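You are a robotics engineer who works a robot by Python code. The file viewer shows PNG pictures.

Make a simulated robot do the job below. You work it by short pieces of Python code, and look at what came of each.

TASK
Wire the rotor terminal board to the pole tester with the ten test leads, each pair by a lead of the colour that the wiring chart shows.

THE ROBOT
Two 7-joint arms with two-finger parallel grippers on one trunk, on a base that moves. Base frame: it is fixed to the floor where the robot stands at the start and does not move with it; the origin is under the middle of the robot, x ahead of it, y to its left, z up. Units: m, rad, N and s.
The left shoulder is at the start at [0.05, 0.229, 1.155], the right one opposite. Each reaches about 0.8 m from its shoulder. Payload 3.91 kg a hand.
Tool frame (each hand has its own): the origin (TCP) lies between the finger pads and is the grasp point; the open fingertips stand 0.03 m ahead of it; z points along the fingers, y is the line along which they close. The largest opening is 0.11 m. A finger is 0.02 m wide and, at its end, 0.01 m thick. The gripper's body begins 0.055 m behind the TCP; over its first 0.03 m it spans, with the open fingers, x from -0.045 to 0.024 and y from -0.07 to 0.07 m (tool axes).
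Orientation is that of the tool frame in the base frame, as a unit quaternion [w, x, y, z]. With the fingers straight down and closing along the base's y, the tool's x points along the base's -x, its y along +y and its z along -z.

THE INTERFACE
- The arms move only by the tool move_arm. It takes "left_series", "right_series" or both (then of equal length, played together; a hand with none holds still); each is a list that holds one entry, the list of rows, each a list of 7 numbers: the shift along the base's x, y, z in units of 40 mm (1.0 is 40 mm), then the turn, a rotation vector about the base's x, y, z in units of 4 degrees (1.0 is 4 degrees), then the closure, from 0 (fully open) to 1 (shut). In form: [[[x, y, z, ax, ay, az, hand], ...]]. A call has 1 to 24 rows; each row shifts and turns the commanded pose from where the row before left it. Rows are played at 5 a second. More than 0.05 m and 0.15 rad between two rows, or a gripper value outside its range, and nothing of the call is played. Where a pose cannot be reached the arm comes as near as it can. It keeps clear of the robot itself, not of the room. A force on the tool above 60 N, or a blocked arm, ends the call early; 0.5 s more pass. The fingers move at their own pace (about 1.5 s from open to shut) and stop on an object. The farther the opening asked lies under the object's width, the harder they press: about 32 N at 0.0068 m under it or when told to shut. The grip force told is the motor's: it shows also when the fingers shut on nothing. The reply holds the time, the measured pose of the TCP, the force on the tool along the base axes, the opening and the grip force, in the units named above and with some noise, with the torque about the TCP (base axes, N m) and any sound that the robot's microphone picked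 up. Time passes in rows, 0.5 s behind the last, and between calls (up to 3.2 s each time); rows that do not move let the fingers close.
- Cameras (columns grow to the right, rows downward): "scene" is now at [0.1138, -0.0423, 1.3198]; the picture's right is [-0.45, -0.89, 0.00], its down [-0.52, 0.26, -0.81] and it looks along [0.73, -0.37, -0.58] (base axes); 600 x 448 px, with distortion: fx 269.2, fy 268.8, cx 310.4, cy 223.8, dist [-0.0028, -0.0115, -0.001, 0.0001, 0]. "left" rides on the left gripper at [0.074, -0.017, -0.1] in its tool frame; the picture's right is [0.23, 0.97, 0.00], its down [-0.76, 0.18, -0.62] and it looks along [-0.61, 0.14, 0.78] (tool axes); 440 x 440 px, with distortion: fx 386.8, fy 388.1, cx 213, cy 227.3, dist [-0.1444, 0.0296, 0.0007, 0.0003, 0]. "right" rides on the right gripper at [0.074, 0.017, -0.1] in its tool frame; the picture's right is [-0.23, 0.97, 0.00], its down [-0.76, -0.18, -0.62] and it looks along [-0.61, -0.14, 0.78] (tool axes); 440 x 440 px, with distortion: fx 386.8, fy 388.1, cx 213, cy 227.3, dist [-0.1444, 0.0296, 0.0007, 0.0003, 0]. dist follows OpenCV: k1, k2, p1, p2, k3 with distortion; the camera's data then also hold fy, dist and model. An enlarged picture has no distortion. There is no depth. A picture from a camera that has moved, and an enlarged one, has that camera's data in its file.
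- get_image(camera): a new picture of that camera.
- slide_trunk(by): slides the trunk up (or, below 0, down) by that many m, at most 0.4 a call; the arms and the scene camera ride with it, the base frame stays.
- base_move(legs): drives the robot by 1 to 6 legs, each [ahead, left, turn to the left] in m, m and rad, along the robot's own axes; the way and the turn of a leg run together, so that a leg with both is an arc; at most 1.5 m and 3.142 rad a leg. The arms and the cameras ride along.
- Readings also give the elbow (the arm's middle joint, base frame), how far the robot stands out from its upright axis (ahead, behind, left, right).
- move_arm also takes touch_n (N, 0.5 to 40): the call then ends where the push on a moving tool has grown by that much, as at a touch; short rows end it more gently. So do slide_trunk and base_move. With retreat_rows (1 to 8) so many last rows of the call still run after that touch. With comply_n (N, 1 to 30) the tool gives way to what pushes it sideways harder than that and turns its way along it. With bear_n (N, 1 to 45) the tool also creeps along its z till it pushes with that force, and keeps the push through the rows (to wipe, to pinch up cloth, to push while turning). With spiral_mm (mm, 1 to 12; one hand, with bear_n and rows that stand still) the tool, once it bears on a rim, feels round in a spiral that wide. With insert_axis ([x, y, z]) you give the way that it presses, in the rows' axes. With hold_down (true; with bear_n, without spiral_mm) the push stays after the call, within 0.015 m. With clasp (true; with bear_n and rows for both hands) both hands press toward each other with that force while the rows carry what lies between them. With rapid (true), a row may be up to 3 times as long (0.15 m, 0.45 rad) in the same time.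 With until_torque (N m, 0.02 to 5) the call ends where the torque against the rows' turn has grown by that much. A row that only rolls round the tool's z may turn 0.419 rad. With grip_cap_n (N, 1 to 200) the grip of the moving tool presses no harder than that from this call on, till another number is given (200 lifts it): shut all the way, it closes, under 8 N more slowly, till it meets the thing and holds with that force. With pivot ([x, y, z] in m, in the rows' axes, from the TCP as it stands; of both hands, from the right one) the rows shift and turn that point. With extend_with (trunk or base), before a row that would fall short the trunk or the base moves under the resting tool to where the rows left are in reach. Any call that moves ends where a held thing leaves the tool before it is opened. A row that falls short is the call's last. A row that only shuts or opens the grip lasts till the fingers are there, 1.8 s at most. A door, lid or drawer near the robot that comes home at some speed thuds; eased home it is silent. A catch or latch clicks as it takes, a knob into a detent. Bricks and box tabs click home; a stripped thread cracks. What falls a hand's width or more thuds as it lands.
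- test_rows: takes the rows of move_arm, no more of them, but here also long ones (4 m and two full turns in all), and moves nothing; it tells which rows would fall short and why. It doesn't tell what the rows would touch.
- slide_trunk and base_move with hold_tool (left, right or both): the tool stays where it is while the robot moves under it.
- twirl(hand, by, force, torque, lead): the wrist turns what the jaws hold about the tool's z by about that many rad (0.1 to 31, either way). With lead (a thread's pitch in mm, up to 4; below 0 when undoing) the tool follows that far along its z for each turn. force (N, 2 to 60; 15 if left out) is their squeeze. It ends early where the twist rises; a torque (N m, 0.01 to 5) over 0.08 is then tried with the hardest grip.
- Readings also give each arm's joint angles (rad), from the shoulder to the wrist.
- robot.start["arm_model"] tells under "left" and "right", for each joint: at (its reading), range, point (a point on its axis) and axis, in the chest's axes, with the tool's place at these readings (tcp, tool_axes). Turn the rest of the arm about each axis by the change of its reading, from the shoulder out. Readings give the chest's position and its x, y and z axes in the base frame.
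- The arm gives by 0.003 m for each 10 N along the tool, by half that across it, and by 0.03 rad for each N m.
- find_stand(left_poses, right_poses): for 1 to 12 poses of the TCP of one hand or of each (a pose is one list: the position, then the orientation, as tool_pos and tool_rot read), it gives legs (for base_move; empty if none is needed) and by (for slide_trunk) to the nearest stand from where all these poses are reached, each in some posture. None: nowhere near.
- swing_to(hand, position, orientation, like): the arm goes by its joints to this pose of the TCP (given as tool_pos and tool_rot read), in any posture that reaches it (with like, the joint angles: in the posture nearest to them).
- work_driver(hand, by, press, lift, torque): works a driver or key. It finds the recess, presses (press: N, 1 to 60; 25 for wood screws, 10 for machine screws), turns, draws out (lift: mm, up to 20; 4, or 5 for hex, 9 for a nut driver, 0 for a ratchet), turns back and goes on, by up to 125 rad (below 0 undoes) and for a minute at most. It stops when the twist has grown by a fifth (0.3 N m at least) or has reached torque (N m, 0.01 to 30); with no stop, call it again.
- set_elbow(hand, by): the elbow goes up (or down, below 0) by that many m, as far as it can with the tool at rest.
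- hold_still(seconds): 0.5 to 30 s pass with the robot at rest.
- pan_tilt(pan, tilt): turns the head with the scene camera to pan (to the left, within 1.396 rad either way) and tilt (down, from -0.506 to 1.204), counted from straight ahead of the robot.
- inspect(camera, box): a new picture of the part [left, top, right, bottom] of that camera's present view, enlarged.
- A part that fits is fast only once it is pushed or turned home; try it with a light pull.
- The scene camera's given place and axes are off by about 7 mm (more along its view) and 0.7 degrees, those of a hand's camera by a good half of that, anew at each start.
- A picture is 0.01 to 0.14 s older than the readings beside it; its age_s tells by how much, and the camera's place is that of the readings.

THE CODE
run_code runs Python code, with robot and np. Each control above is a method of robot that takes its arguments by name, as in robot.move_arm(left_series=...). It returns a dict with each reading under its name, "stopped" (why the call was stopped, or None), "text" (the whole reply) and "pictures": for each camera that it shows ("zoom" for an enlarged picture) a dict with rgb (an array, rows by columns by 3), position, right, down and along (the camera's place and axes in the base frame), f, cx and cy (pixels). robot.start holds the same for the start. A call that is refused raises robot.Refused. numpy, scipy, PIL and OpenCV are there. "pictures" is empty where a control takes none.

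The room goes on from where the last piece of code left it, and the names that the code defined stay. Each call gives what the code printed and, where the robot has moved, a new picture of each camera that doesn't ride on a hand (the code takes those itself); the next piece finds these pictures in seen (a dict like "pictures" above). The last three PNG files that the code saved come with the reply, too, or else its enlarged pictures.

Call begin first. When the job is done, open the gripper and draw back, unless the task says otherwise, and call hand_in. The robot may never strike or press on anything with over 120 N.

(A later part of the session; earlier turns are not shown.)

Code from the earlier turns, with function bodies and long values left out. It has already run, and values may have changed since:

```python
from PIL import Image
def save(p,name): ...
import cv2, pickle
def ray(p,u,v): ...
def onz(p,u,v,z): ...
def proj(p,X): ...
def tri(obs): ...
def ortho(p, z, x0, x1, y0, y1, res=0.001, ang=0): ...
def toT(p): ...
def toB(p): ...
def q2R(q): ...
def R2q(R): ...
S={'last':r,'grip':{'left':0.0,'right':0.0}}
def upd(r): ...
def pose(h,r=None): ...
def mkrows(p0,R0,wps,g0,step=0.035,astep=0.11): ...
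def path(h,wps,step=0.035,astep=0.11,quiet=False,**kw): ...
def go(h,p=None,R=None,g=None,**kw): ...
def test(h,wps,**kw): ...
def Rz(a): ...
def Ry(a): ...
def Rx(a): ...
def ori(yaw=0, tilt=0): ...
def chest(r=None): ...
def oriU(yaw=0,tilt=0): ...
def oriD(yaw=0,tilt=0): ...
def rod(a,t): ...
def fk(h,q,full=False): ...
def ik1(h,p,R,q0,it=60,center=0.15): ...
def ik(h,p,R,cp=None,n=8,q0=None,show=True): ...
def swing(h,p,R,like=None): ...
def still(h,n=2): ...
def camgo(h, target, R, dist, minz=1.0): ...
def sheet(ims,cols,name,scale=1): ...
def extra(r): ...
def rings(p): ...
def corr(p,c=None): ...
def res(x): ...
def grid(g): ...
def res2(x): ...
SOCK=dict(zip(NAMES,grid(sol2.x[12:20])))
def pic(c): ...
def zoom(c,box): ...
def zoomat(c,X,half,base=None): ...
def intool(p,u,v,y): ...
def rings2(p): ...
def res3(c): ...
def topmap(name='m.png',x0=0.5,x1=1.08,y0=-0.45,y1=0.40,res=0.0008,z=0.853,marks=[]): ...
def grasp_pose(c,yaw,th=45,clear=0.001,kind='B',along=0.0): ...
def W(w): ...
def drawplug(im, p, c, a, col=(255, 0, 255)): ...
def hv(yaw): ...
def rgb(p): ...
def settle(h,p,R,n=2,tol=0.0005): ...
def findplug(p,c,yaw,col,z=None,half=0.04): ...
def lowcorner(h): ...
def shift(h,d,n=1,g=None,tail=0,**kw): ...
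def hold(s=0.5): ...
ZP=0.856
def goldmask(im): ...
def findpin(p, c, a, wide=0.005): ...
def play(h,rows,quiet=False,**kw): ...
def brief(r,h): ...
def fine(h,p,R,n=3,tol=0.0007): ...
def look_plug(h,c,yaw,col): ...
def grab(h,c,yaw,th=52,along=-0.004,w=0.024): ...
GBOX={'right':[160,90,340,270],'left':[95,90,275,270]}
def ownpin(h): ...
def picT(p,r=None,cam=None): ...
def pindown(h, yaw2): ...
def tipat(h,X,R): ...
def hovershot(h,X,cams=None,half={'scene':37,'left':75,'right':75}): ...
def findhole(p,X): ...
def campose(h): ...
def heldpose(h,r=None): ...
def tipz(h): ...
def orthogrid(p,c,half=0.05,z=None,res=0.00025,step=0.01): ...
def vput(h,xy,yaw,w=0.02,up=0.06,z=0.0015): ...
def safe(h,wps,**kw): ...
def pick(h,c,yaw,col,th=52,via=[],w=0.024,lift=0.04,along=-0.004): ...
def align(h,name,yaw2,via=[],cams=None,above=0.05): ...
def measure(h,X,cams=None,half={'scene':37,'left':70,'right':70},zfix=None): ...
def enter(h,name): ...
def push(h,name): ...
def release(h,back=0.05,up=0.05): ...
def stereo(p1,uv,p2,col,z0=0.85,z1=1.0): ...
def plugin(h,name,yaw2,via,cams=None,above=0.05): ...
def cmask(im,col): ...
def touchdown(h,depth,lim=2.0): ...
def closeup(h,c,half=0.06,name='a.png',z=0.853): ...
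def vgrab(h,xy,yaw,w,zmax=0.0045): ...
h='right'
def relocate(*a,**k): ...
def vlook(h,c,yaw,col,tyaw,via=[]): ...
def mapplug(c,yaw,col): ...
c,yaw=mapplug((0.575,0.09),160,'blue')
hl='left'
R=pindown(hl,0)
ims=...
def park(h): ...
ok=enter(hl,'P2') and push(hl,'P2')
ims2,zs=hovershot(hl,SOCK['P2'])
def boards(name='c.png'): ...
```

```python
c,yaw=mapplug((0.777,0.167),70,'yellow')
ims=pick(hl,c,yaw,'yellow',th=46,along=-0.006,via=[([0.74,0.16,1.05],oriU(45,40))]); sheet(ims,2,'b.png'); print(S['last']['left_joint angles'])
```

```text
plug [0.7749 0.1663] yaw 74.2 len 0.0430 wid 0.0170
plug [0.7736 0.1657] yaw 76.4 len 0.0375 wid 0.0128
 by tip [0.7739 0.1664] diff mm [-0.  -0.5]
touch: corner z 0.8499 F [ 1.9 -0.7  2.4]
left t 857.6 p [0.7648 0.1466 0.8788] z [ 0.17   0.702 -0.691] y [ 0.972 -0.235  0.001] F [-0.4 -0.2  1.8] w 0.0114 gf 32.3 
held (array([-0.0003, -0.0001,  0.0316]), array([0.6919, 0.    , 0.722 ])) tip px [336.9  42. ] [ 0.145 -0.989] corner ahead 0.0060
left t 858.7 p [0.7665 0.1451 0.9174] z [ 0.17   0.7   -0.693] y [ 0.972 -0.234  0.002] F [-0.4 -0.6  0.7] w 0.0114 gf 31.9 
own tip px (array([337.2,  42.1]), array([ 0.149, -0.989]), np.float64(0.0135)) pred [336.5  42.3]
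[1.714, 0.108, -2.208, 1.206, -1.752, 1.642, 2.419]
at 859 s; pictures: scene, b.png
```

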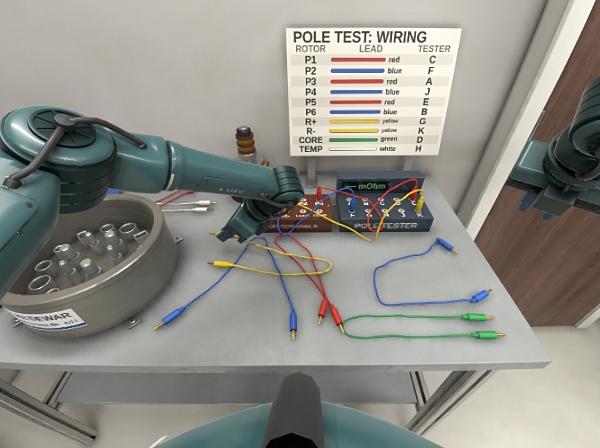

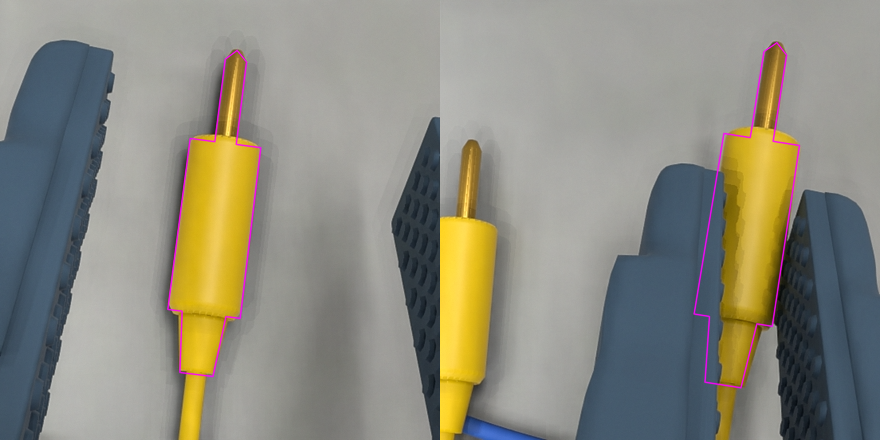

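```python
R=pindown(hl,-42)
ok=plugin(hl,'R+',-42,[([0.74,0.12,0.96],oriU(85,10)),(tipat(hl,[0.76,0.09,0.925],pindown(hl,-65)),pindown(hl,-65)),(tipat(hl,[0.815,0.08,0.925],R),R)],above=0.03)
```

```text
left unused
   scene unused
  tip - socket mm: model [-1.2  2.4  8.4] seen [-1.2  2.4  8.4]
[1.939, 0.436, -2.407, 1.388, -0.846, 0.265, 2.894]
NOT seated
at 866 s; pictures: scene, a.png
```

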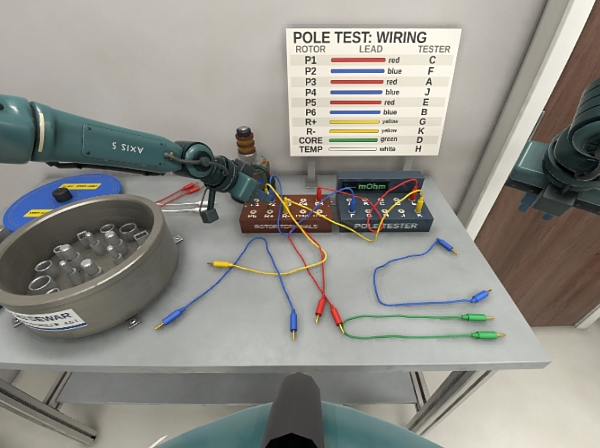

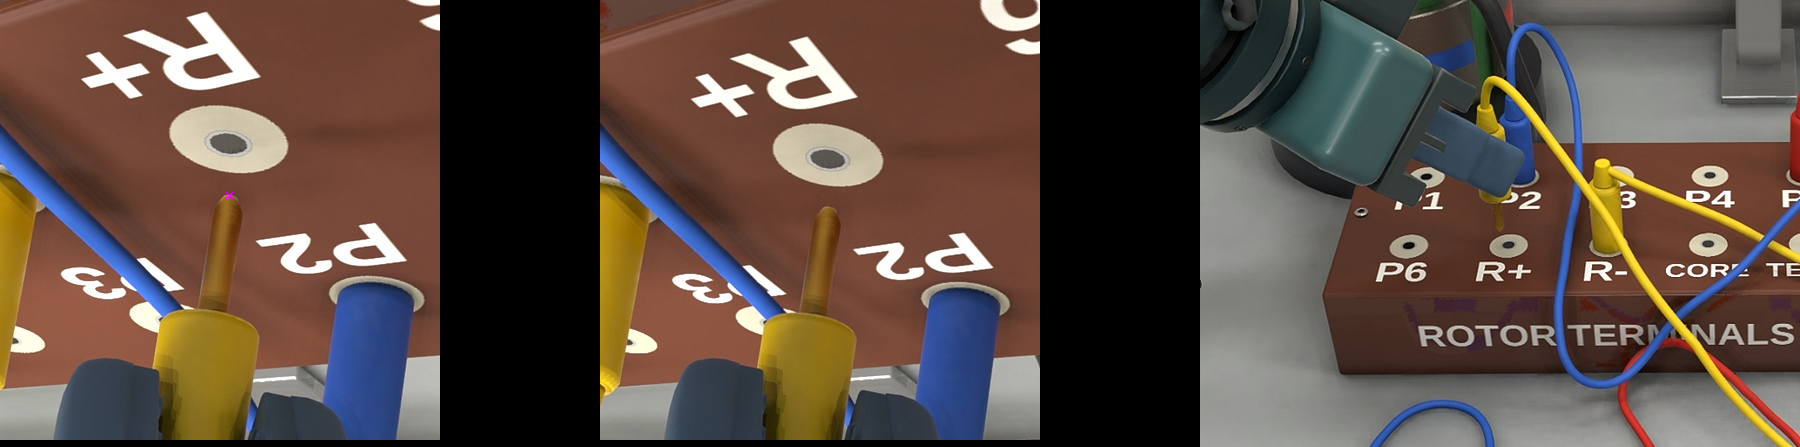

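```python
def findhole(p,X):
    uv=proj(p,X)[0]; sc=p['f']/((X-p['position'])@p['along']); g=cv2.cvtColor(rgb(p),cv2.COLOR_RGB2GRAY).astype(float)
    th=np.linspace(0,2*np.pi,40); q=np.round(proj(p,X+0.0052*np.stack([np.cos(th),np.sin(th),0*th],1))).astype(int)
    q=np.clip(q,0,[g.shape[1]-1,g.shape[0]-1]); ring=np.percentile(g[q[:,1],q[:,0]],65)
    el=abs((X-p['position'])[2])/np.linalg.norm(X-p['position']); A=np.pi*(0.0022*sc)**2*el
    for fr in (0.6,0.72):
        m=(g<fr*ring).astype(np.uint8); n,lab,st,ce=cv2.connectedComponentsWithStats(m); best=None
        for i in range(1,n):
            d=np.linalg.norm(ce[i]-uv)/sc
            if 0.5*A<st[i,4]<1.9*A and d<0.004 and st[i,2]<0.0062*sc and st[i,3]<0.0062*sc and (best is None or d<best[0]): best=(d,i)
        if best is not None: return ce[best[1]]
    return None
def finish(h,name,cams=None):
    X=SOCK[name]
    for i in range(3):
        e,ims,used=measure(h,X,cams)
        if np.linalg.norm(e[:2])<0.0008 or used==0 or i==2: break
        shift(h,[-e[0],-e[1],0],quiet=True); hold(0.8)
    S['e']=e; ok=False
    if used and np.linalg.norm(e[:2])<0.0016 and enter(h,name): ok=push(h,name)
    ims2,zs=hovershot(h,X); sheet([ims[0],zs[0],zs[1]],3,'a.png',0.75); print('SEATED' if ok else 'NOT seated'); return ok
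ok=finish(hl,'R+')
if ok:
    release(hl); safe(hl,[([0.72,0.18,1.06],oriU(80,0)),([0.66,0.25,1.13],oriU(-20,40))],quiet=True)
    o=topmap(x0=0.5,x1=1.0,y0=-0.3,y1=0.3)
```

```text
left hole err [ 0.3 -0.4] tip err [ 0.2 -0.4] angle -0.8
   scene hole err [-0.2 -0.4] tip err [-0.7 -0.3] angle 0.0
  tip - socket mm: model [-1.2  2.4  8.4] seen [-1.6  2.7  8.6]
   left hole err [-0.7 -0.1] tip err [ 0.2 -0.3] angle -0.3
   scene hole err [-0.3 -0.5] tip err [-1.1 -0.3] angle 0.0
  tip - socket mm: model [-0.6 -1.   9.1] seen [-0.4 -0.   8.9]
 enter: tip mm [ 1.4 -0.  -7.7] F [-0.2  2.4  3.4] 
 push [ -0.6  -0.9 -12.6] [-1.1  1.7  5.2]
 push [  1.9   0.1 -13.3] [-2.9  2.3  7.5]
 push [  0.5  -0.2 -15. ] [-0.8  2.3 10.5]
 push [  0.6  -0.1 -19. ] [-3.1  1.2  9.5] heard: snap
 push [  0.7  -0.1 -19. ] [-3.3  2.2 12.7]
SEATED
F before opening [0.4 1.5 8.8]
at 889 s; pictures: scene, a.png, m.png
```

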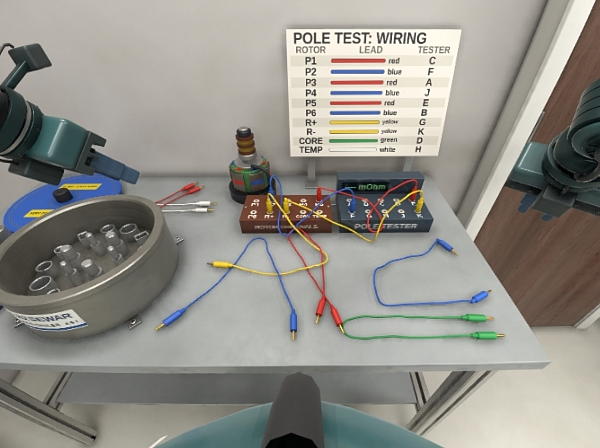

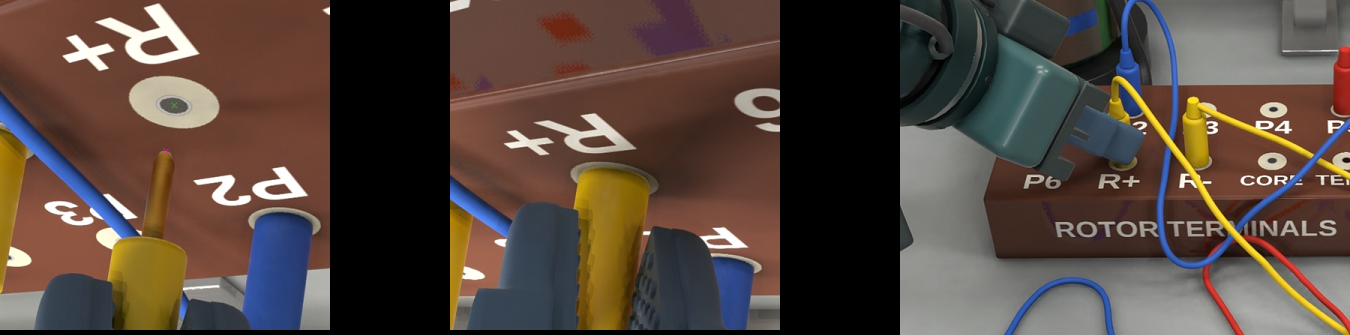

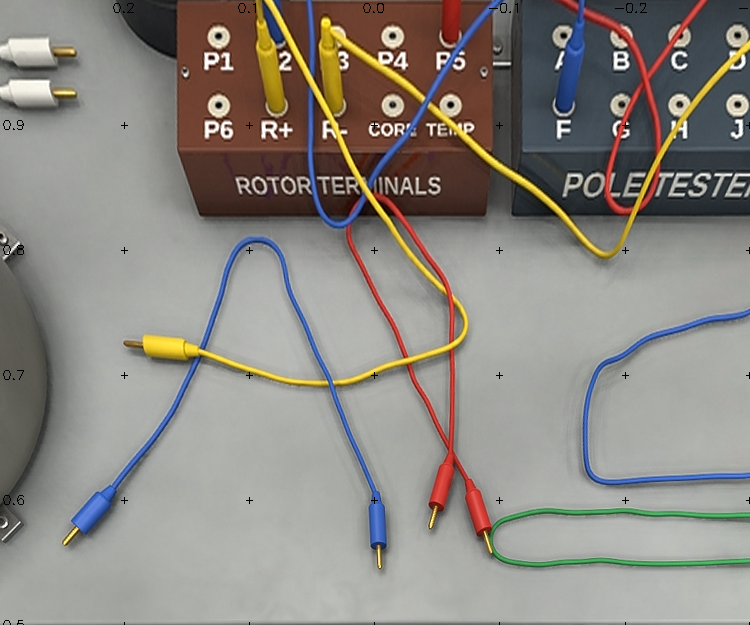

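```python
c,yaw=mapplug((0.58,-0.003),-178,'blue')
ims=pick(hl,c,yaw,'blue',th=50,along=-0.006,via=[([0.62,0.12,1.05],oriU(-100,10))]); print(S['last']['left_joint angles'])
R=pindown(hl,-5)
align(hl,'P6',-5,via=[([0.62,0.02,0.98],oriU(175,15)),(tipat(hl,[0.72,0.08,0.96],R),R),(tipat(hl,[0.82,0.115,0.935],R),R)],above=0.03)
ok=finish(hl,'P6')
if ok:
    release(hl); park(hl)
    o=topmap(x0=0.5,x1=1.0,y0=-0.3,y1=0.3)
```

```text
plug [ 0.5803 -0.002 ] yaw -177.2 len 0.0353 wid 0.0129
plug [ 0.578  -0.0013] yaw -177.0 len 0.0375 wid 0.0129
 by tip [ 0.5773 -0.0013] diff mm [0.5 0. ]
touch: corner z 0.8498 F [-0.4 -1.6  2.2]
left t 905.9 p [ 0.5995 -0.0002  0.8769] z [-0.76  -0.041 -0.648] y [-0.057  0.998  0.004] F [ 0.6 -1.5  3.6] w 0.0116 gf 31.4 
held (array([-0.0018, -0.0004,  0.0288]), array([0.6492, 0.    , 0.7606])) tip px [331.2  61.1] [ 0.136 -0.991] corner ahead 0.0086
left t 907.1 p [0.5992 0.001  0.9167] z [-0.759 -0.039 -0.649] y [-0.056  0.998  0.006] F [-0.2 -0.3 -0.4] w 0.0115 gf 31.4 
own tip px (array([331.4,  61. ]), array([ 0.133, -0.991]), np.float64(0.0138)) pred [331.2  61.1]
[1.489, 0.176, -1.827, 1.138, -0.806, 1.777, -2.143]
   left hole err [-0.1 -0.4] tip err [ 0.4 -0.4] angle -0.6
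   scene hole err [-0.2 -0.4] tip err [-0.1 -0.4] angle -1.4
  tip - socket mm: model [-0.7 -1.3  8. ] seen [-0.5 -1.   7.9]
   left hole err [ 0.7 -0.2] tip err [ 0.3 -0.4] angle -1.0
   scene hole err [-0.2 -0.4] tip err [ 0.2 -0.1] angle 1.1
  tip - socket mm: model [1.3 0.4 7.4] seen [1.1 0.  7.4]
   left hole err [-0.1  0.3] tip err [ 0.4 -0.4] angle -0.5
   scene hole err [-0.2 -0.4] tip err [-0.4  0.7] angle -0.4
  tip - socket mm: model [ 0.1 -0.3  7.7] seen [-1.1  0.1  7.5]
[1.758, 0.524, -2.016, 1.513, -2.07, 0.845, -1.941]
   left hole err [-0.1  0.3] tip err [ 0.4 -0.4] angle -0.8
   scene hole err [-0.2 -0.4] tip err [-0.3  1.5] angle -0.2
  tip - socket mm: model [ 0.1 -0.3  7.7] seen [-1.5  0.   7.6]
   left hole err [-1.   0.6] tip err [ 0.4 -0.3] angle -0.8
   scene hole err [-0.2 -0.4] tip err [-1.3  0.8] angle -0.3
  tip - socket mm: model [ 1.3 -1.2  7.9] seen [-0.3 -0.1  7.6]
 enter: tip mm [ 0.3  0.4 -0.8] F [-1.6 -1.6  0.4] 
NOT seated
at 921 s; pictures: scene, a.png
```

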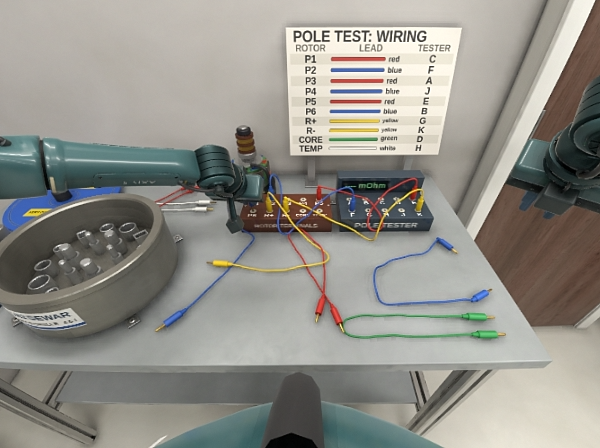

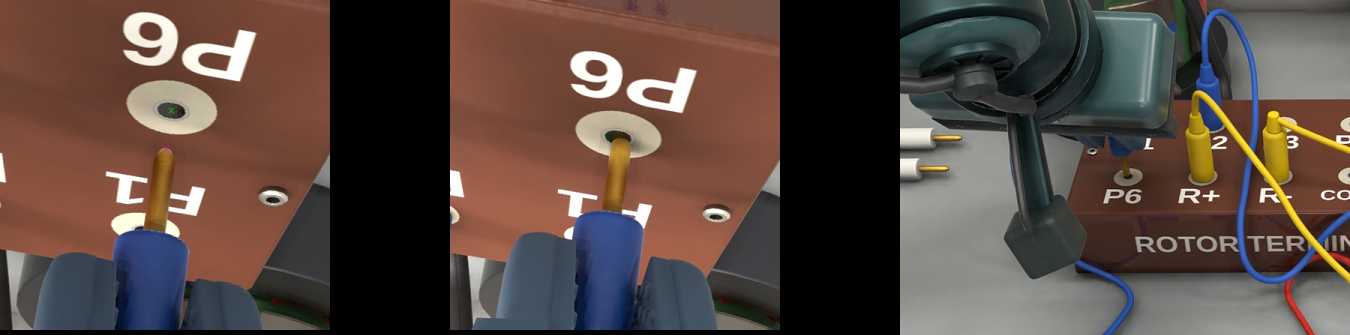

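```python
def spiral(h,name,mm=3,bear=6):
    r=play(h,[[0,0,0,0,0,0,1.0]]*3,bear_n=bear,spiral_mm=mm,insert_axis=[0,0,-1],quiet=True); r=hold(0.6); t=tipz(h)-SOCK[name]
    print(' spiral: tip mm',(t*1000).round(1),'F',toT(r[h+'_force']).round(1)); return t[2]<-0.0035
X=SOCK['P6']; ok=spiral(hl,'P6') and push(hl,'P6')
ims2,zs=hovershot(hl,X); sheet(ims2,2,'a.png',0.75)
```

```text
>> the left tool went since the first touch: [-0.0032, -0.0018, -0.0125] | stopped in row 3 (left hand): it sank and bears again, or is held from two sides; the commanded pose is now the measured one
left t 927.4 p [0.8396 0.1096 0.936 ] z [ 0.675 -0.032 -0.737] y [0.072 0.997 0.023] F [-1.5 -1.   3.3] w 0.0115 gf 32.3 STOP
 spiral: tip mm [  0.5   0.4 -12.8] F [-2.6  0.1  2.7]
 push [  1.4  -0.7 -14. ] [-4.   1.2 11. ]
 push [  0.8  -1.  -17.1] [-2.1  0.3  7.3] heard: snap
 push [  0.8  -0.3 -18.3] [-4.5  1.4 11.2]
at 932 s; pictures: scene, a.png
```

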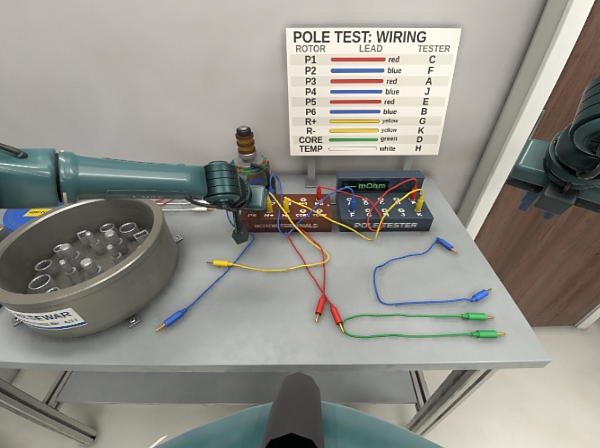

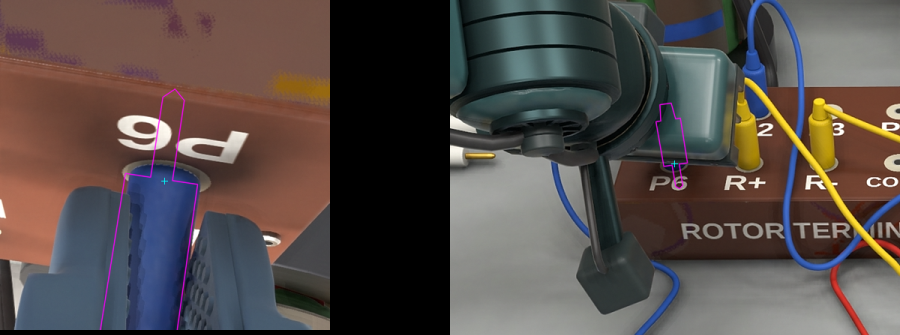

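```python
release(hl); park(hl)
o=topmap(x0=0.5,x1=1.0,y0=-0.3,y1=0.3)
```

```text
F before opening [ 0.9 -0.1  5.8]
at 944 s; pictures: scene, m.png
```

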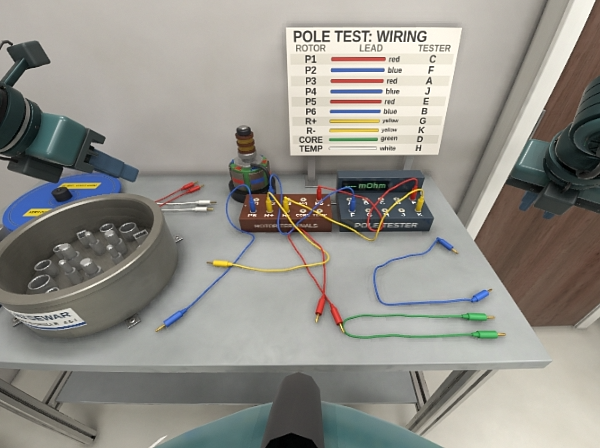

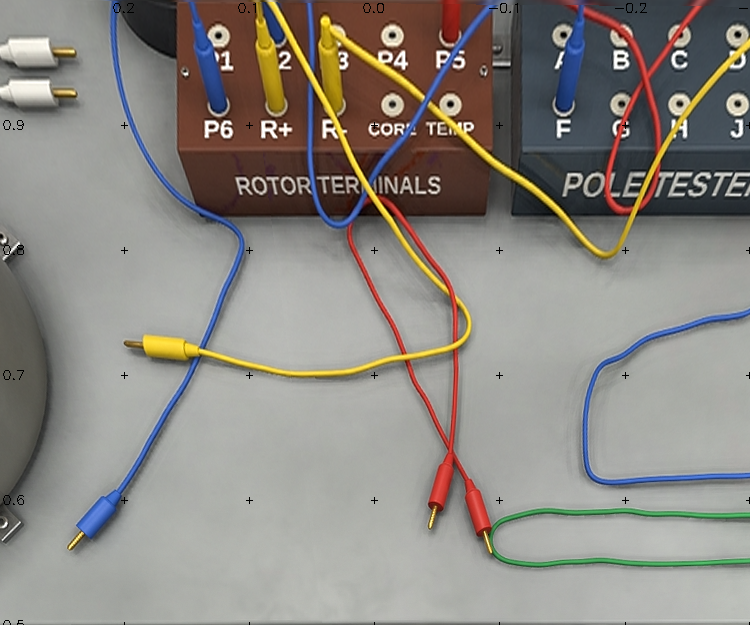

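```python
h='right'; c,yaw=mapplug((0.721,0.165),83,'yellow')
p,R=grasp_pose(c,yaw,50); ik(h,p,R,n=3)
safe(hl,[([0.62,0.36,1.16],oriU(0,40))],quiet=True)
ims=pick(h,c,yaw,'yellow',th=50,along=-0.006,via=[([0.68,-0.1,1.06],oriU(40,40))]); print(S['last']['right_joint angles']); sheet(ims,2,'b.png',0.75)
R=pindown(h,5); X=SOCK['G']
safe(h,[([0.68,0.10,0.99],oriU(100,20)),([0.66,-0.02,1.02],oriU(150,-15)),(tipat(h,[0.70,-0.13,0.94],R),R),(tipat(h,[0.79,-0.175,0.945],R),R),(tipat(h,X+[0,0.003,0.04],R),R),(tipat(h,X+[0,0.003,0.012],R),R)],step=0.015); hold(0.5)
ims2,zs=hovershot(h,X); sheet(ims2,2,'a.png')
```

```text
plug [0.7195 0.1646] yaw 82.4 len 0.0423 wid 0.0167
   right [ 1.15  0.03 -1.43  1.12 -1.57  0.71 -0.58] margin 0.43 elbow [ 0.54 -0.25  1.03] 
   right [ 1.11  0.03 -1.37  1.12  1.51 -0.74  2.56] margin 0.43 elbow [ 0.54 -0.25  1.02] 
   right [ 1.38  0.02 -1.81  1.12 -1.12  0.47 -0.67] margin 0.42 elbow [ 0.56 -0.24  1.09] 
   right [ 1.74 -0.23 -2.52  1.12 -2.46 -0.36  1.32] margin 0.05 elbow [ 0.55 -0.18  1.19] cur
plug [0.7195 0.1641] yaw 83.6 len 0.0369 wid 0.0127
 by tip [0.7196 0.1644] diff mm [-0.1 -0.9]
touch: corner z 0.8500 F [ 0.7 -0.4  4.4]
right t 961.8 p [0.7159 0.1431 0.8773] z [ 0.089  0.758 -0.646] y [ 0.994 -0.113  0.004] F [-1.4 -0.6  4.9] w 0.0115 gf 31.5 
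held (array([-0.0005,  0.0005,  0.0331]), array([0.6436, 0.    , 0.7653])) tip px [118.3  37.1] [-0.13  -0.991] corner ahead 0.0044
right t 963.0 p [0.7188 0.1421 0.9158] z [ 0.093  0.757 -0.646] y [ 0.993 -0.116  0.008] F [-0.   0.3  0.2] w 0.0115 gf 31.7 
own tip px (array([118.1,  36.9]), array([-0.134, -0.991]), np.float64(0.0121)) pred [118.   36.7]
[1.384, 0.075, -1.674, 1.197, -1.283, 0.593, -0.565]
right t 972.5 p [ 0.8391 -0.1798  0.9665] z [ 0.642  0.058 -0.765] y [-0.089  0.996  0.002] F [ 0.6 -0.3 -1. ] w 0.0115 gf 32.1
at 973 s; pictures: scene, b.png, a.png
```

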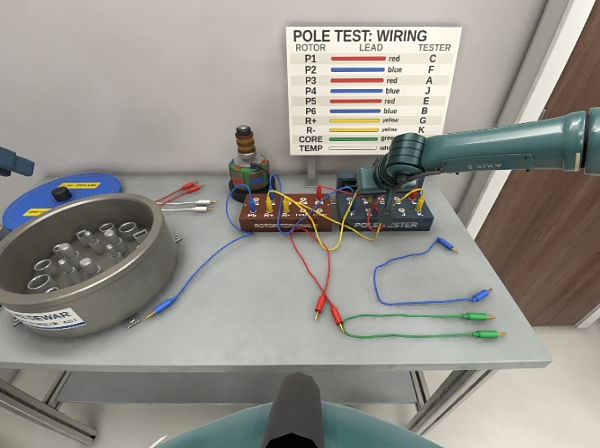

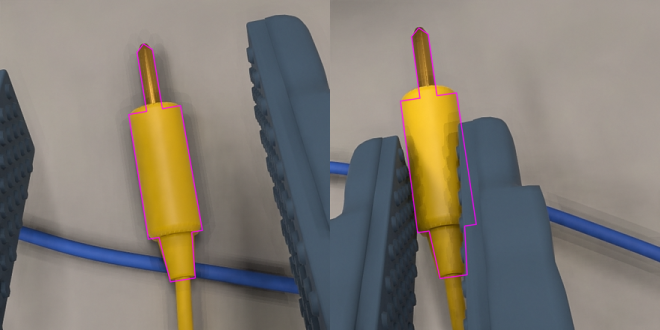

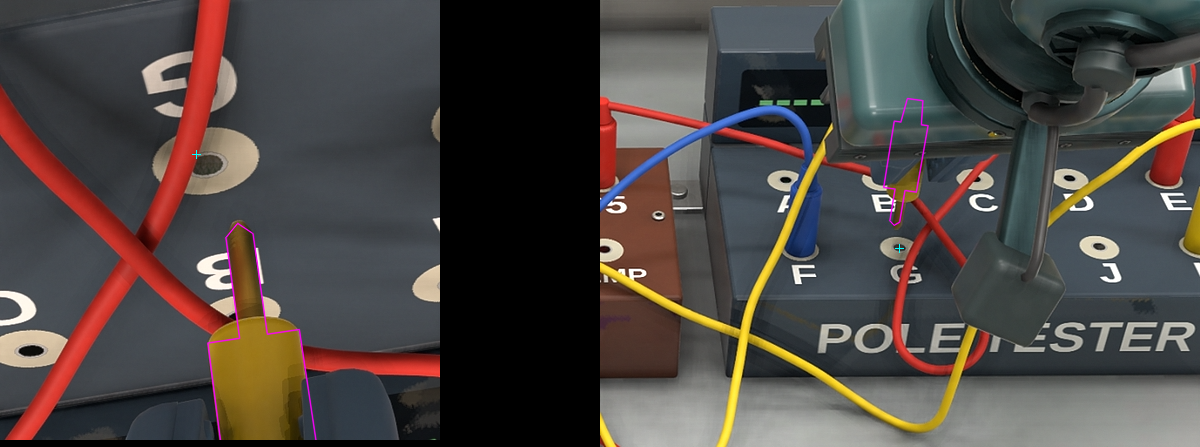

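```python
def tipgo(h,X,d,**kw):
    t=tipz(h); v=X+np.array(d)-t; return shift(h,v,n=max(1,int(np.linalg.norm(v)/0.003)),quiet=True,**kw)
def sweep(h,X,d0,d1,up=0.010):
    tipgo(h,X,[d0[0],d0[1],0.008]); hold(0.4); tipgo(h,X,[d0[0],d0[1],-0.002],touch_n=3); r=hold(0.6); print('down',((tipz(h)-X)*1000).round(1),toT(r[h+'_force']).round(1))
    shift(h,[0,0,0.0008],quiet=True)
    shift(h,[d1[0]-d0[0],d1[1]-d0[1],0],n=8,touch_n=5,quiet=True); r=hold(0.4); print('swept',((tipz(h)-X)*1000).round(1),toT(r[h+'_force']).round(1))
    shift(h,[0,0,up],n=3,quiet=True); tipgo(h,X,[0,0,0.010]); hold(0.6)
sweep(h,X,(-0.007,0.006),(-0.005,-0.014))
ims2,zs=hovershot(h,X); sheet(zs,2,'a.png')
```

```text
Traceback (most recent call last):
  File "code110", line 9, in <module>
    sweep(h,X,(-0.007,0.006),(-0.005,-0.014))
    ~~~~~^^^^^^^^^^^^^^^^^^^^^^^^^^^^^^^^^^^^
  File "code110", line 5, in sweep
    tipgo(h,X,[d0[0],d0[1],0.008]); hold(0.4); tipgo(h,X,[d0[0],d0[1],-0.002],touch_n=3); r=hold(0.6); print('down',((tipz(h)-X)*1000).round(1),toT(r[h+'_force']).round(1))
                                    ~~~~^^^^^
  File "code30", line 5, in hold
    def hold(s=0.5): return upd(robot.hold_still(seconds=s))
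                                ~~~~~~~~~~~~~~~~^^^^^^^^^^^
Refused: 0.4 is not a number from 0.5 to 30
at 977 s; pictures: scene
```

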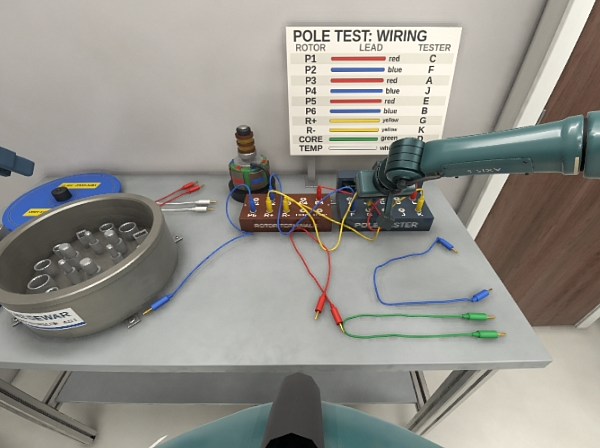

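```python
def hold(s=0.5): return upd(robot.hold_still(seconds=max(0.5,s)))
sweep(h,X,(-0.007,0.006),(-0.005,-0.014))
ims2,zs=hovershot(h,X); sheet(zs,2,'a.png')
```

```text
down [-6.6  6.4  0.2] [-0.4 -0.4 -0.6]
swept [ -4.1 -13.3  -1.2] [0.  0.4 0.2]
at 988 s; pictures: scene, a.png
```

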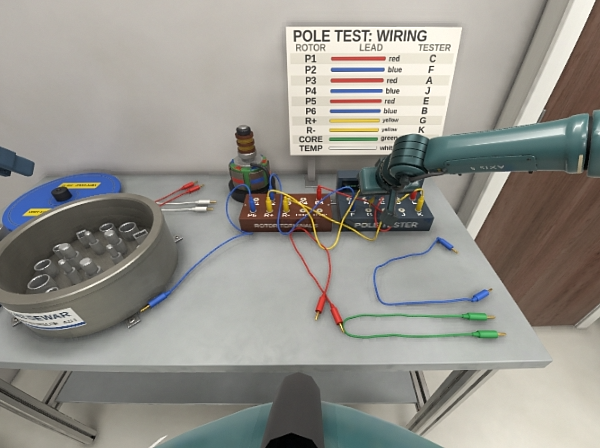

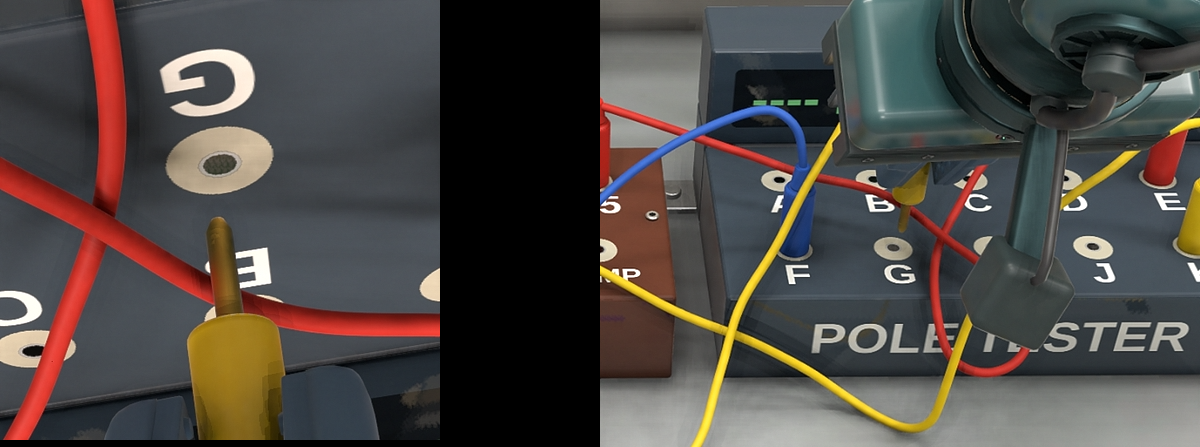

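```python
def finish(h,name,cams=None):
    X=SOCK[name]
    for i in range(3):
        e,ims,used=measure(h,X,cams)
        if np.linalg.norm(e[:2])<0.0008 or used==0 or i==2: break
        shift(h,[-e[0],-e[1],0],quiet=True); hold(0.8)
    S['e']=e; ok=False
    if used and np.linalg.norm(e[:2])<0.0018:
        inn=enter(h,name)
        if not inn and (tipz(h)-X)[2]<0.0015: inn=spiral(h,name)
        if inn: ok=push(h,name)
    ims2,zs=hovershot(h,X); sheet([ims[0],zs[0],zs[1]],3,'a.png',0.75); print('SEATED' if ok else 'NOT seated'); return ok
ok=finish(h,'G')
if ok:
    release(h); safe(h,[([0.70,-0.25,1.07],oriU(120,0)),([0.64,-0.38,1.08],oriU(0,35))],quiet=True)
    o=topmap(x0=0.5,x1=1.0,y0=-0.42,y1=0.32); print(S['last']['right_joint angles'])
```

```text
right hole err [0.9 1.3] tip err [-0.3 -0.2] angle -3.4
   scene hole err [-0.1 -0.4] tip err [0.8 1.4] angle 1.3
  tip - socket mm: model [-0.8 -0.8 11. ] seen [-3.1 -1.7 10.6]
   right hole err [1.3 0.2] tip err [-0.4 -0.1] angle -3.6
   scene hole err [-0.  -0.5] tip err [1.4 0. ] angle 1.8
  tip - socket mm: model [ 1.5  1.7 10.2] seen [ 0.8  0.2 10. ]
   right hole err [1.3 0.3] tip err [-0.4 -0.1] angle -4.2
   scene hole err [-0.  -0.4] tip err [1.3 0.1] angle 2.4
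  tip - socket mm: model [ 1.5  1.7 10.3] seen [ 0.8  0.1 10.1]
 enter: tip mm [ 1.7  1.4 -7. ] F [-3.   0.   4.1] 
 push [  1.7   0.8 -12.3] [-1.  -1.4  4.2]
 push [  1.7   0.1 -12.4] [-3.3 -3.1  7.5]
 push [  1.2   1.2 -14.1] [-1.4 -3.1  9. ]
 push [  0.8   1.3 -18.2] [-1.8 -2.7  9. ] heard: snap
 push [  2.2   0.7 -17.7] [-2.4 -3.6  9.7]
 push [  2.9   1.5 -17.5] [-3.  -3.4 14.7]
SEATED
F before opening [ 2.7 -1.9  9.2]
[2.382, 1.459, -2.107, 2.206, -1.761, 1.293, 0.768]
at 1015 s; pictures: scene, a.png, m.png
```

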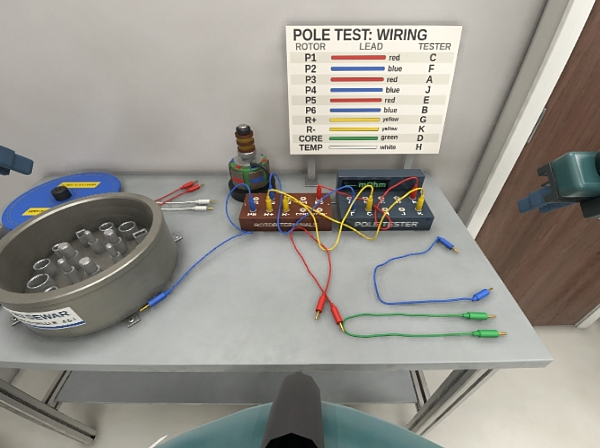

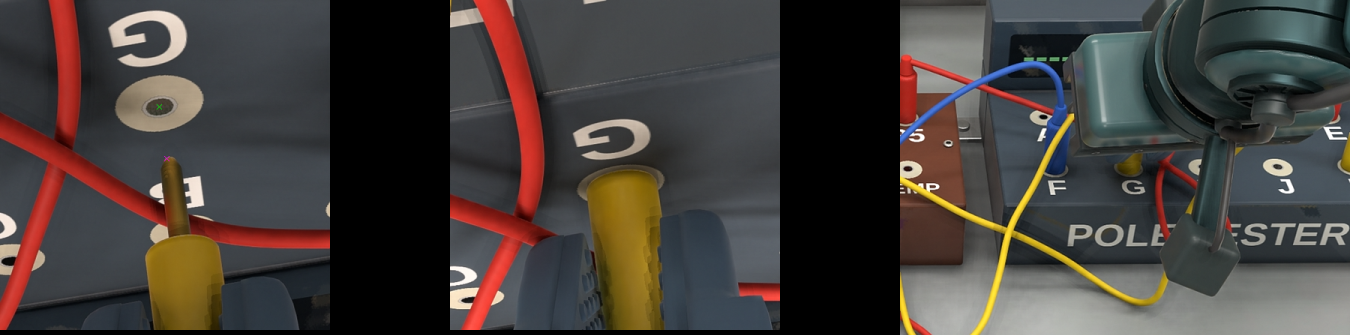

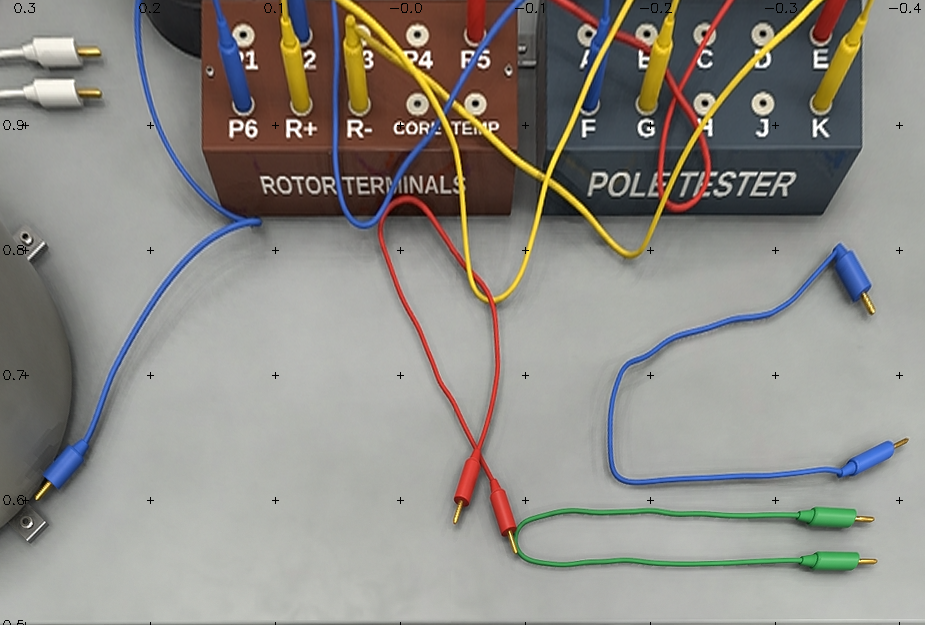

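```python
safe(hl,[([0.80,0.36,1.16],oriU(0,55),0.0),([0.90,0.38,1.13],oriU(5,62))]); hold(0.5); pa=pic(hl)
safe(hl,[([0.88,0.24,1.10],oriU(-10,62))]); hold(0.5); pb=pic(hl)
s=pic('scene')
Image.fromarray(np.hstack([rgb(pa),rgb(pb)])).save('a.png')
o=ortho(pa,0.853,0.75,1.15,0.15,0.65,0.0006)
for x in np.arange(0.8,1.15,0.05):
    cv2.putText(o,'%.2f'%x,(2,int((1.15-x)/0.0006)+4),0,0.4,(0,0,0),1)
    for y in np.arange(0.2,0.65,0.05): cv2.drawMarker(o,(int((0.65-y)/0.0006),int((1.15-x)/0.0006)),(0,0,0),0,5,1); cv2.putText(o,'%.2f'%y,(int((0.65-y)/0.0006)-14,12),0,0.4,(0,0,0),1)
Image.fromarray(o).save('m.png')
```

```text
left t 1017.6 p [0.8995 0.379  1.1276] z [ 0.877  0.07  -0.475] y [ 0.081 -0.997  0.002] F [ 1.  -1.   0.2] w 0.1103 gf 0.0 
left t 1019.6 p [0.8861 0.2412 1.1011] z [ 0.872 -0.148 -0.467] y [-0.169 -0.986 -0.001] F [ 1.5 -0.4 -0.1] w 0.1103 gf 0.1
at 1020 s; pictures: scene, a.png, m.png
```

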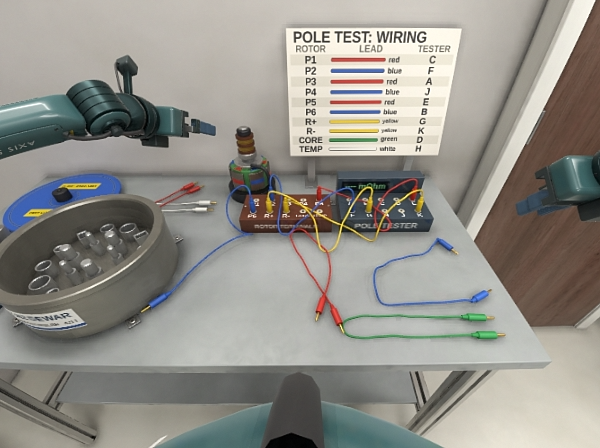

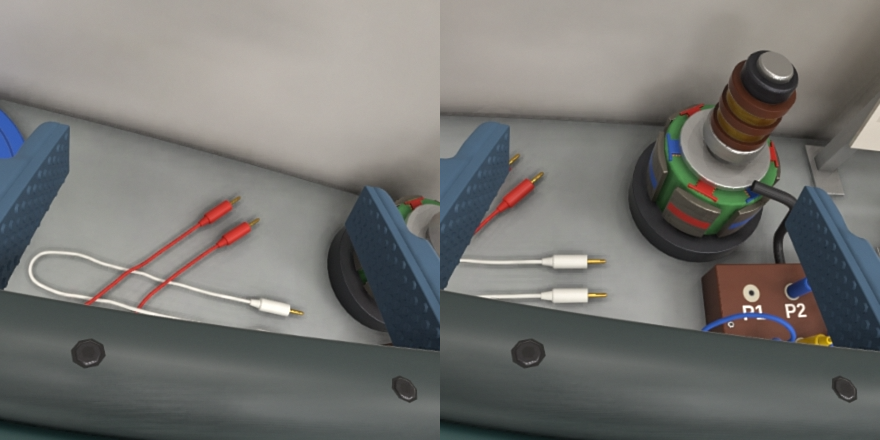

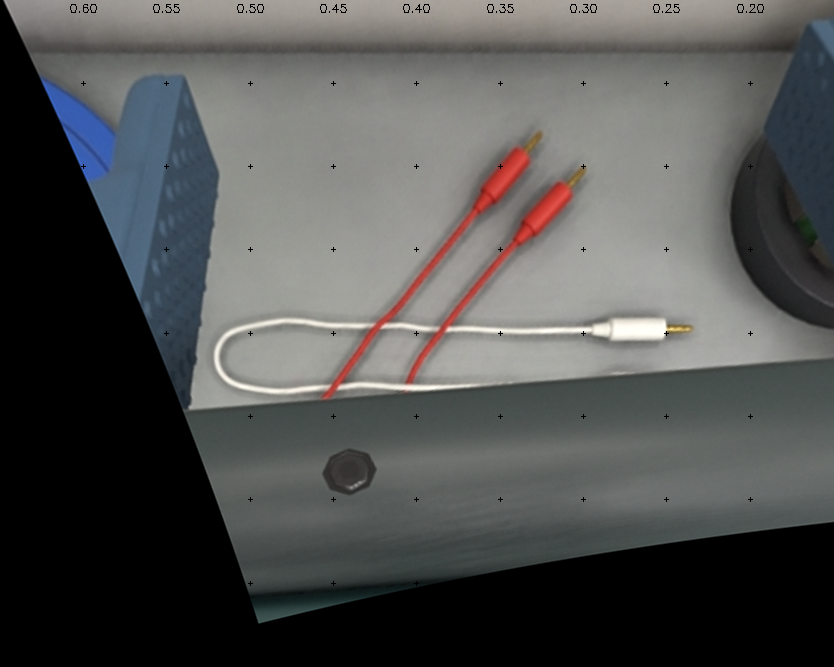

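```python
safe(hl,[([0.86,0.40,1.10],oriU(5,42))],quiet=True); hold(0.5); pb,zA=closeup(hl,[0.93,0.43],half=0.08)
safe(hl,[([0.74,0.38,1.14],oriU(5,42))],quiet=True); hold(0.5); pc=pic(hl); s=pic('scene')
# rim circle from the head camera and this view
im=rgb(pc); im2=rgb(s)
for zt,col in ((0.96,(255,0,0)),(0.98,(0,255,0))):
    th=np.linspace(0,2*np.pi,60)
    pts=np.array([onz(s,u,v,zt) for u,v in [(166,228),(150,201),(100,195),(40,205),(20,285),(100,275),(150,252)]])
    A=np.c_[2*pts[:,:2],np.ones(len(pts))]; so=np.linalg.lstsq(A,(pts[:,:2]**2).sum(1),rcond=None)[0]; rr=np.sqrt(so[2]+so[0]**2+so[1]**2); print(zt,so[:2],rr)
    P=np.stack([so[0]+rr*np.cos(th),so[1]+rr*np.sin(th),0*th+zt],1)
    for pp,ii in((pc,im),(s,im2)):
        for u,v in proj(pp,P):
            if abs(u)<2000 and abs(v)<2000: cv2.circle(ii,(int(u),int(v)),1,col,-1)
sheet([im,im2],2,'b.png')
```

```text
0.96 [0.7136 0.4178] 0.15366692349656388
0.98 [0.6911 0.3921] 0.1449284258659528
at 1024 s; pictures: scene, a.png, b.png
```

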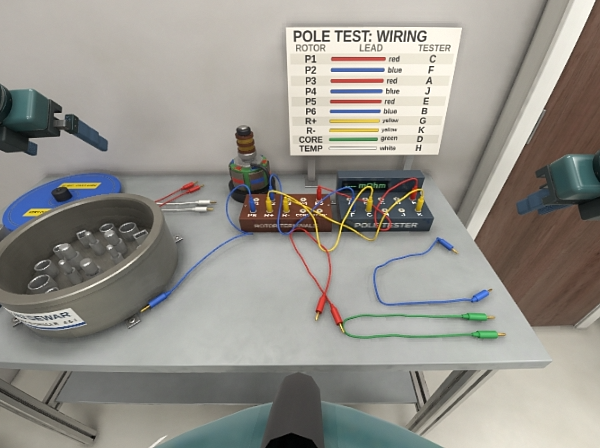

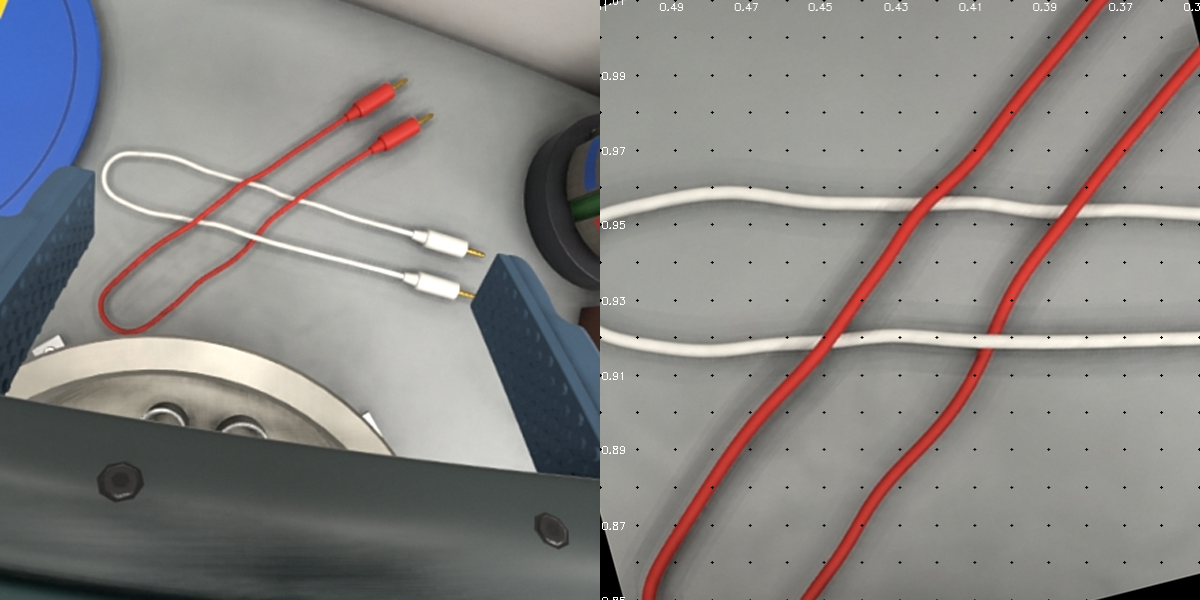

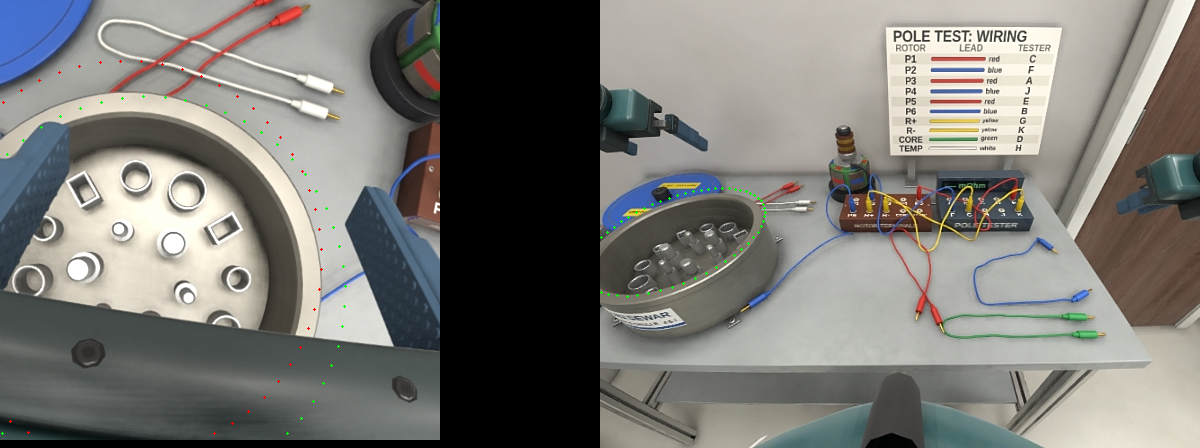

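```python
safe(hl,[([0.60,0.36,1.14],oriU(-40,40)),([0.45,0.25,1.05],oriU(-105,65))],quiet=True); hold(0.5); pc=pic(hl); print(pc['position'],pc['along'])
im=cv2.resize(rgb(pc),None,fx=1.6,fy=1.6,interpolation=cv2.INTER_CUBIC)
for x in (0.3,0.4,0.5,0.6):
    for z in np.arange(0.1,1.0,0.1):
        u,v=proj(pc,[x,-0.03,z])[0]*1.6
        if 0<u<704 and 0<v<704: cv2.circle(im,(int(u),int(v)),2,(255,0,0),-1); cv2.putText(im,'%.1f,%.1f'%(x,z),(int(u)+3,int(v)),0,0.33,(255,0,0),1)
Image.fromarray(im).save('a.png')
```

```text
[0.4839 0.2988 1.1589] [-0.2447 -0.4055 -0.8808]
at 1028 s; pictures: scene, a.png
```

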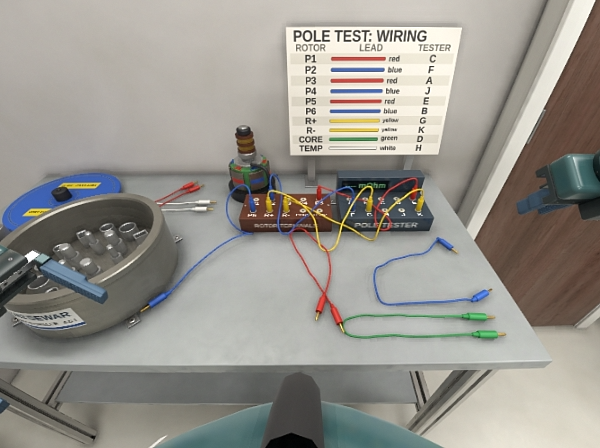

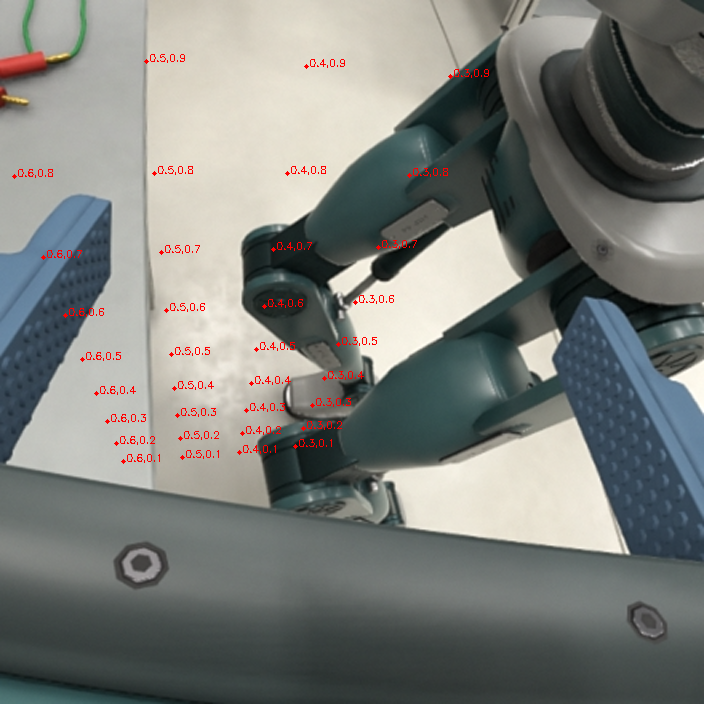

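```python
safe(hl,[([0.60,0.25,1.14],oriU(-60,30))],quiet=True)
r=upd(robot.base_move(legs=[[0.08,0.10,0]])); extra(r); print(r['stopped'],chest()[0])
p=np.array([0.937,0.268,0.88]); ik(hl,p,oriU(-90,0),n=2)
safe(hl,[([0.86,0.27,1.05],oriU(-80,5),W(0.07)),([0.93,0.268,0.97],oriU(-90,0))]); hold(0.5); print(S['last']['left_joint angles'])
pb,zA=closeup(hl,[0.94,0.27],half=0.05,z=ZP)
```

```text
None [0.2816 0.0681 1.1563]
   left [ 1.43  0.07 -1.56  0.22 -1.61  1.43 -1.41] margin 0.18 elbow [0.64 0.3  1.11] cur
   left [ 1.39  0.05 -1.2   0.21  1.18 -1.47  1.72] margin 0.17 elbow [0.64 0.29 1.11] 
left t 1035.1 p [0.9301 0.2724 0.9694] z [-0.007 -0.003 -1.   ] y [-1.    -0.004  0.007] F [ 0.3  0.3 -0.2] w 0.0697 gf 0.0 
[1.67, 0.215, -1.944, 0.545, -1.213, 1.482, -1.265]
at 1036 s; pictures: scene, a.png
```

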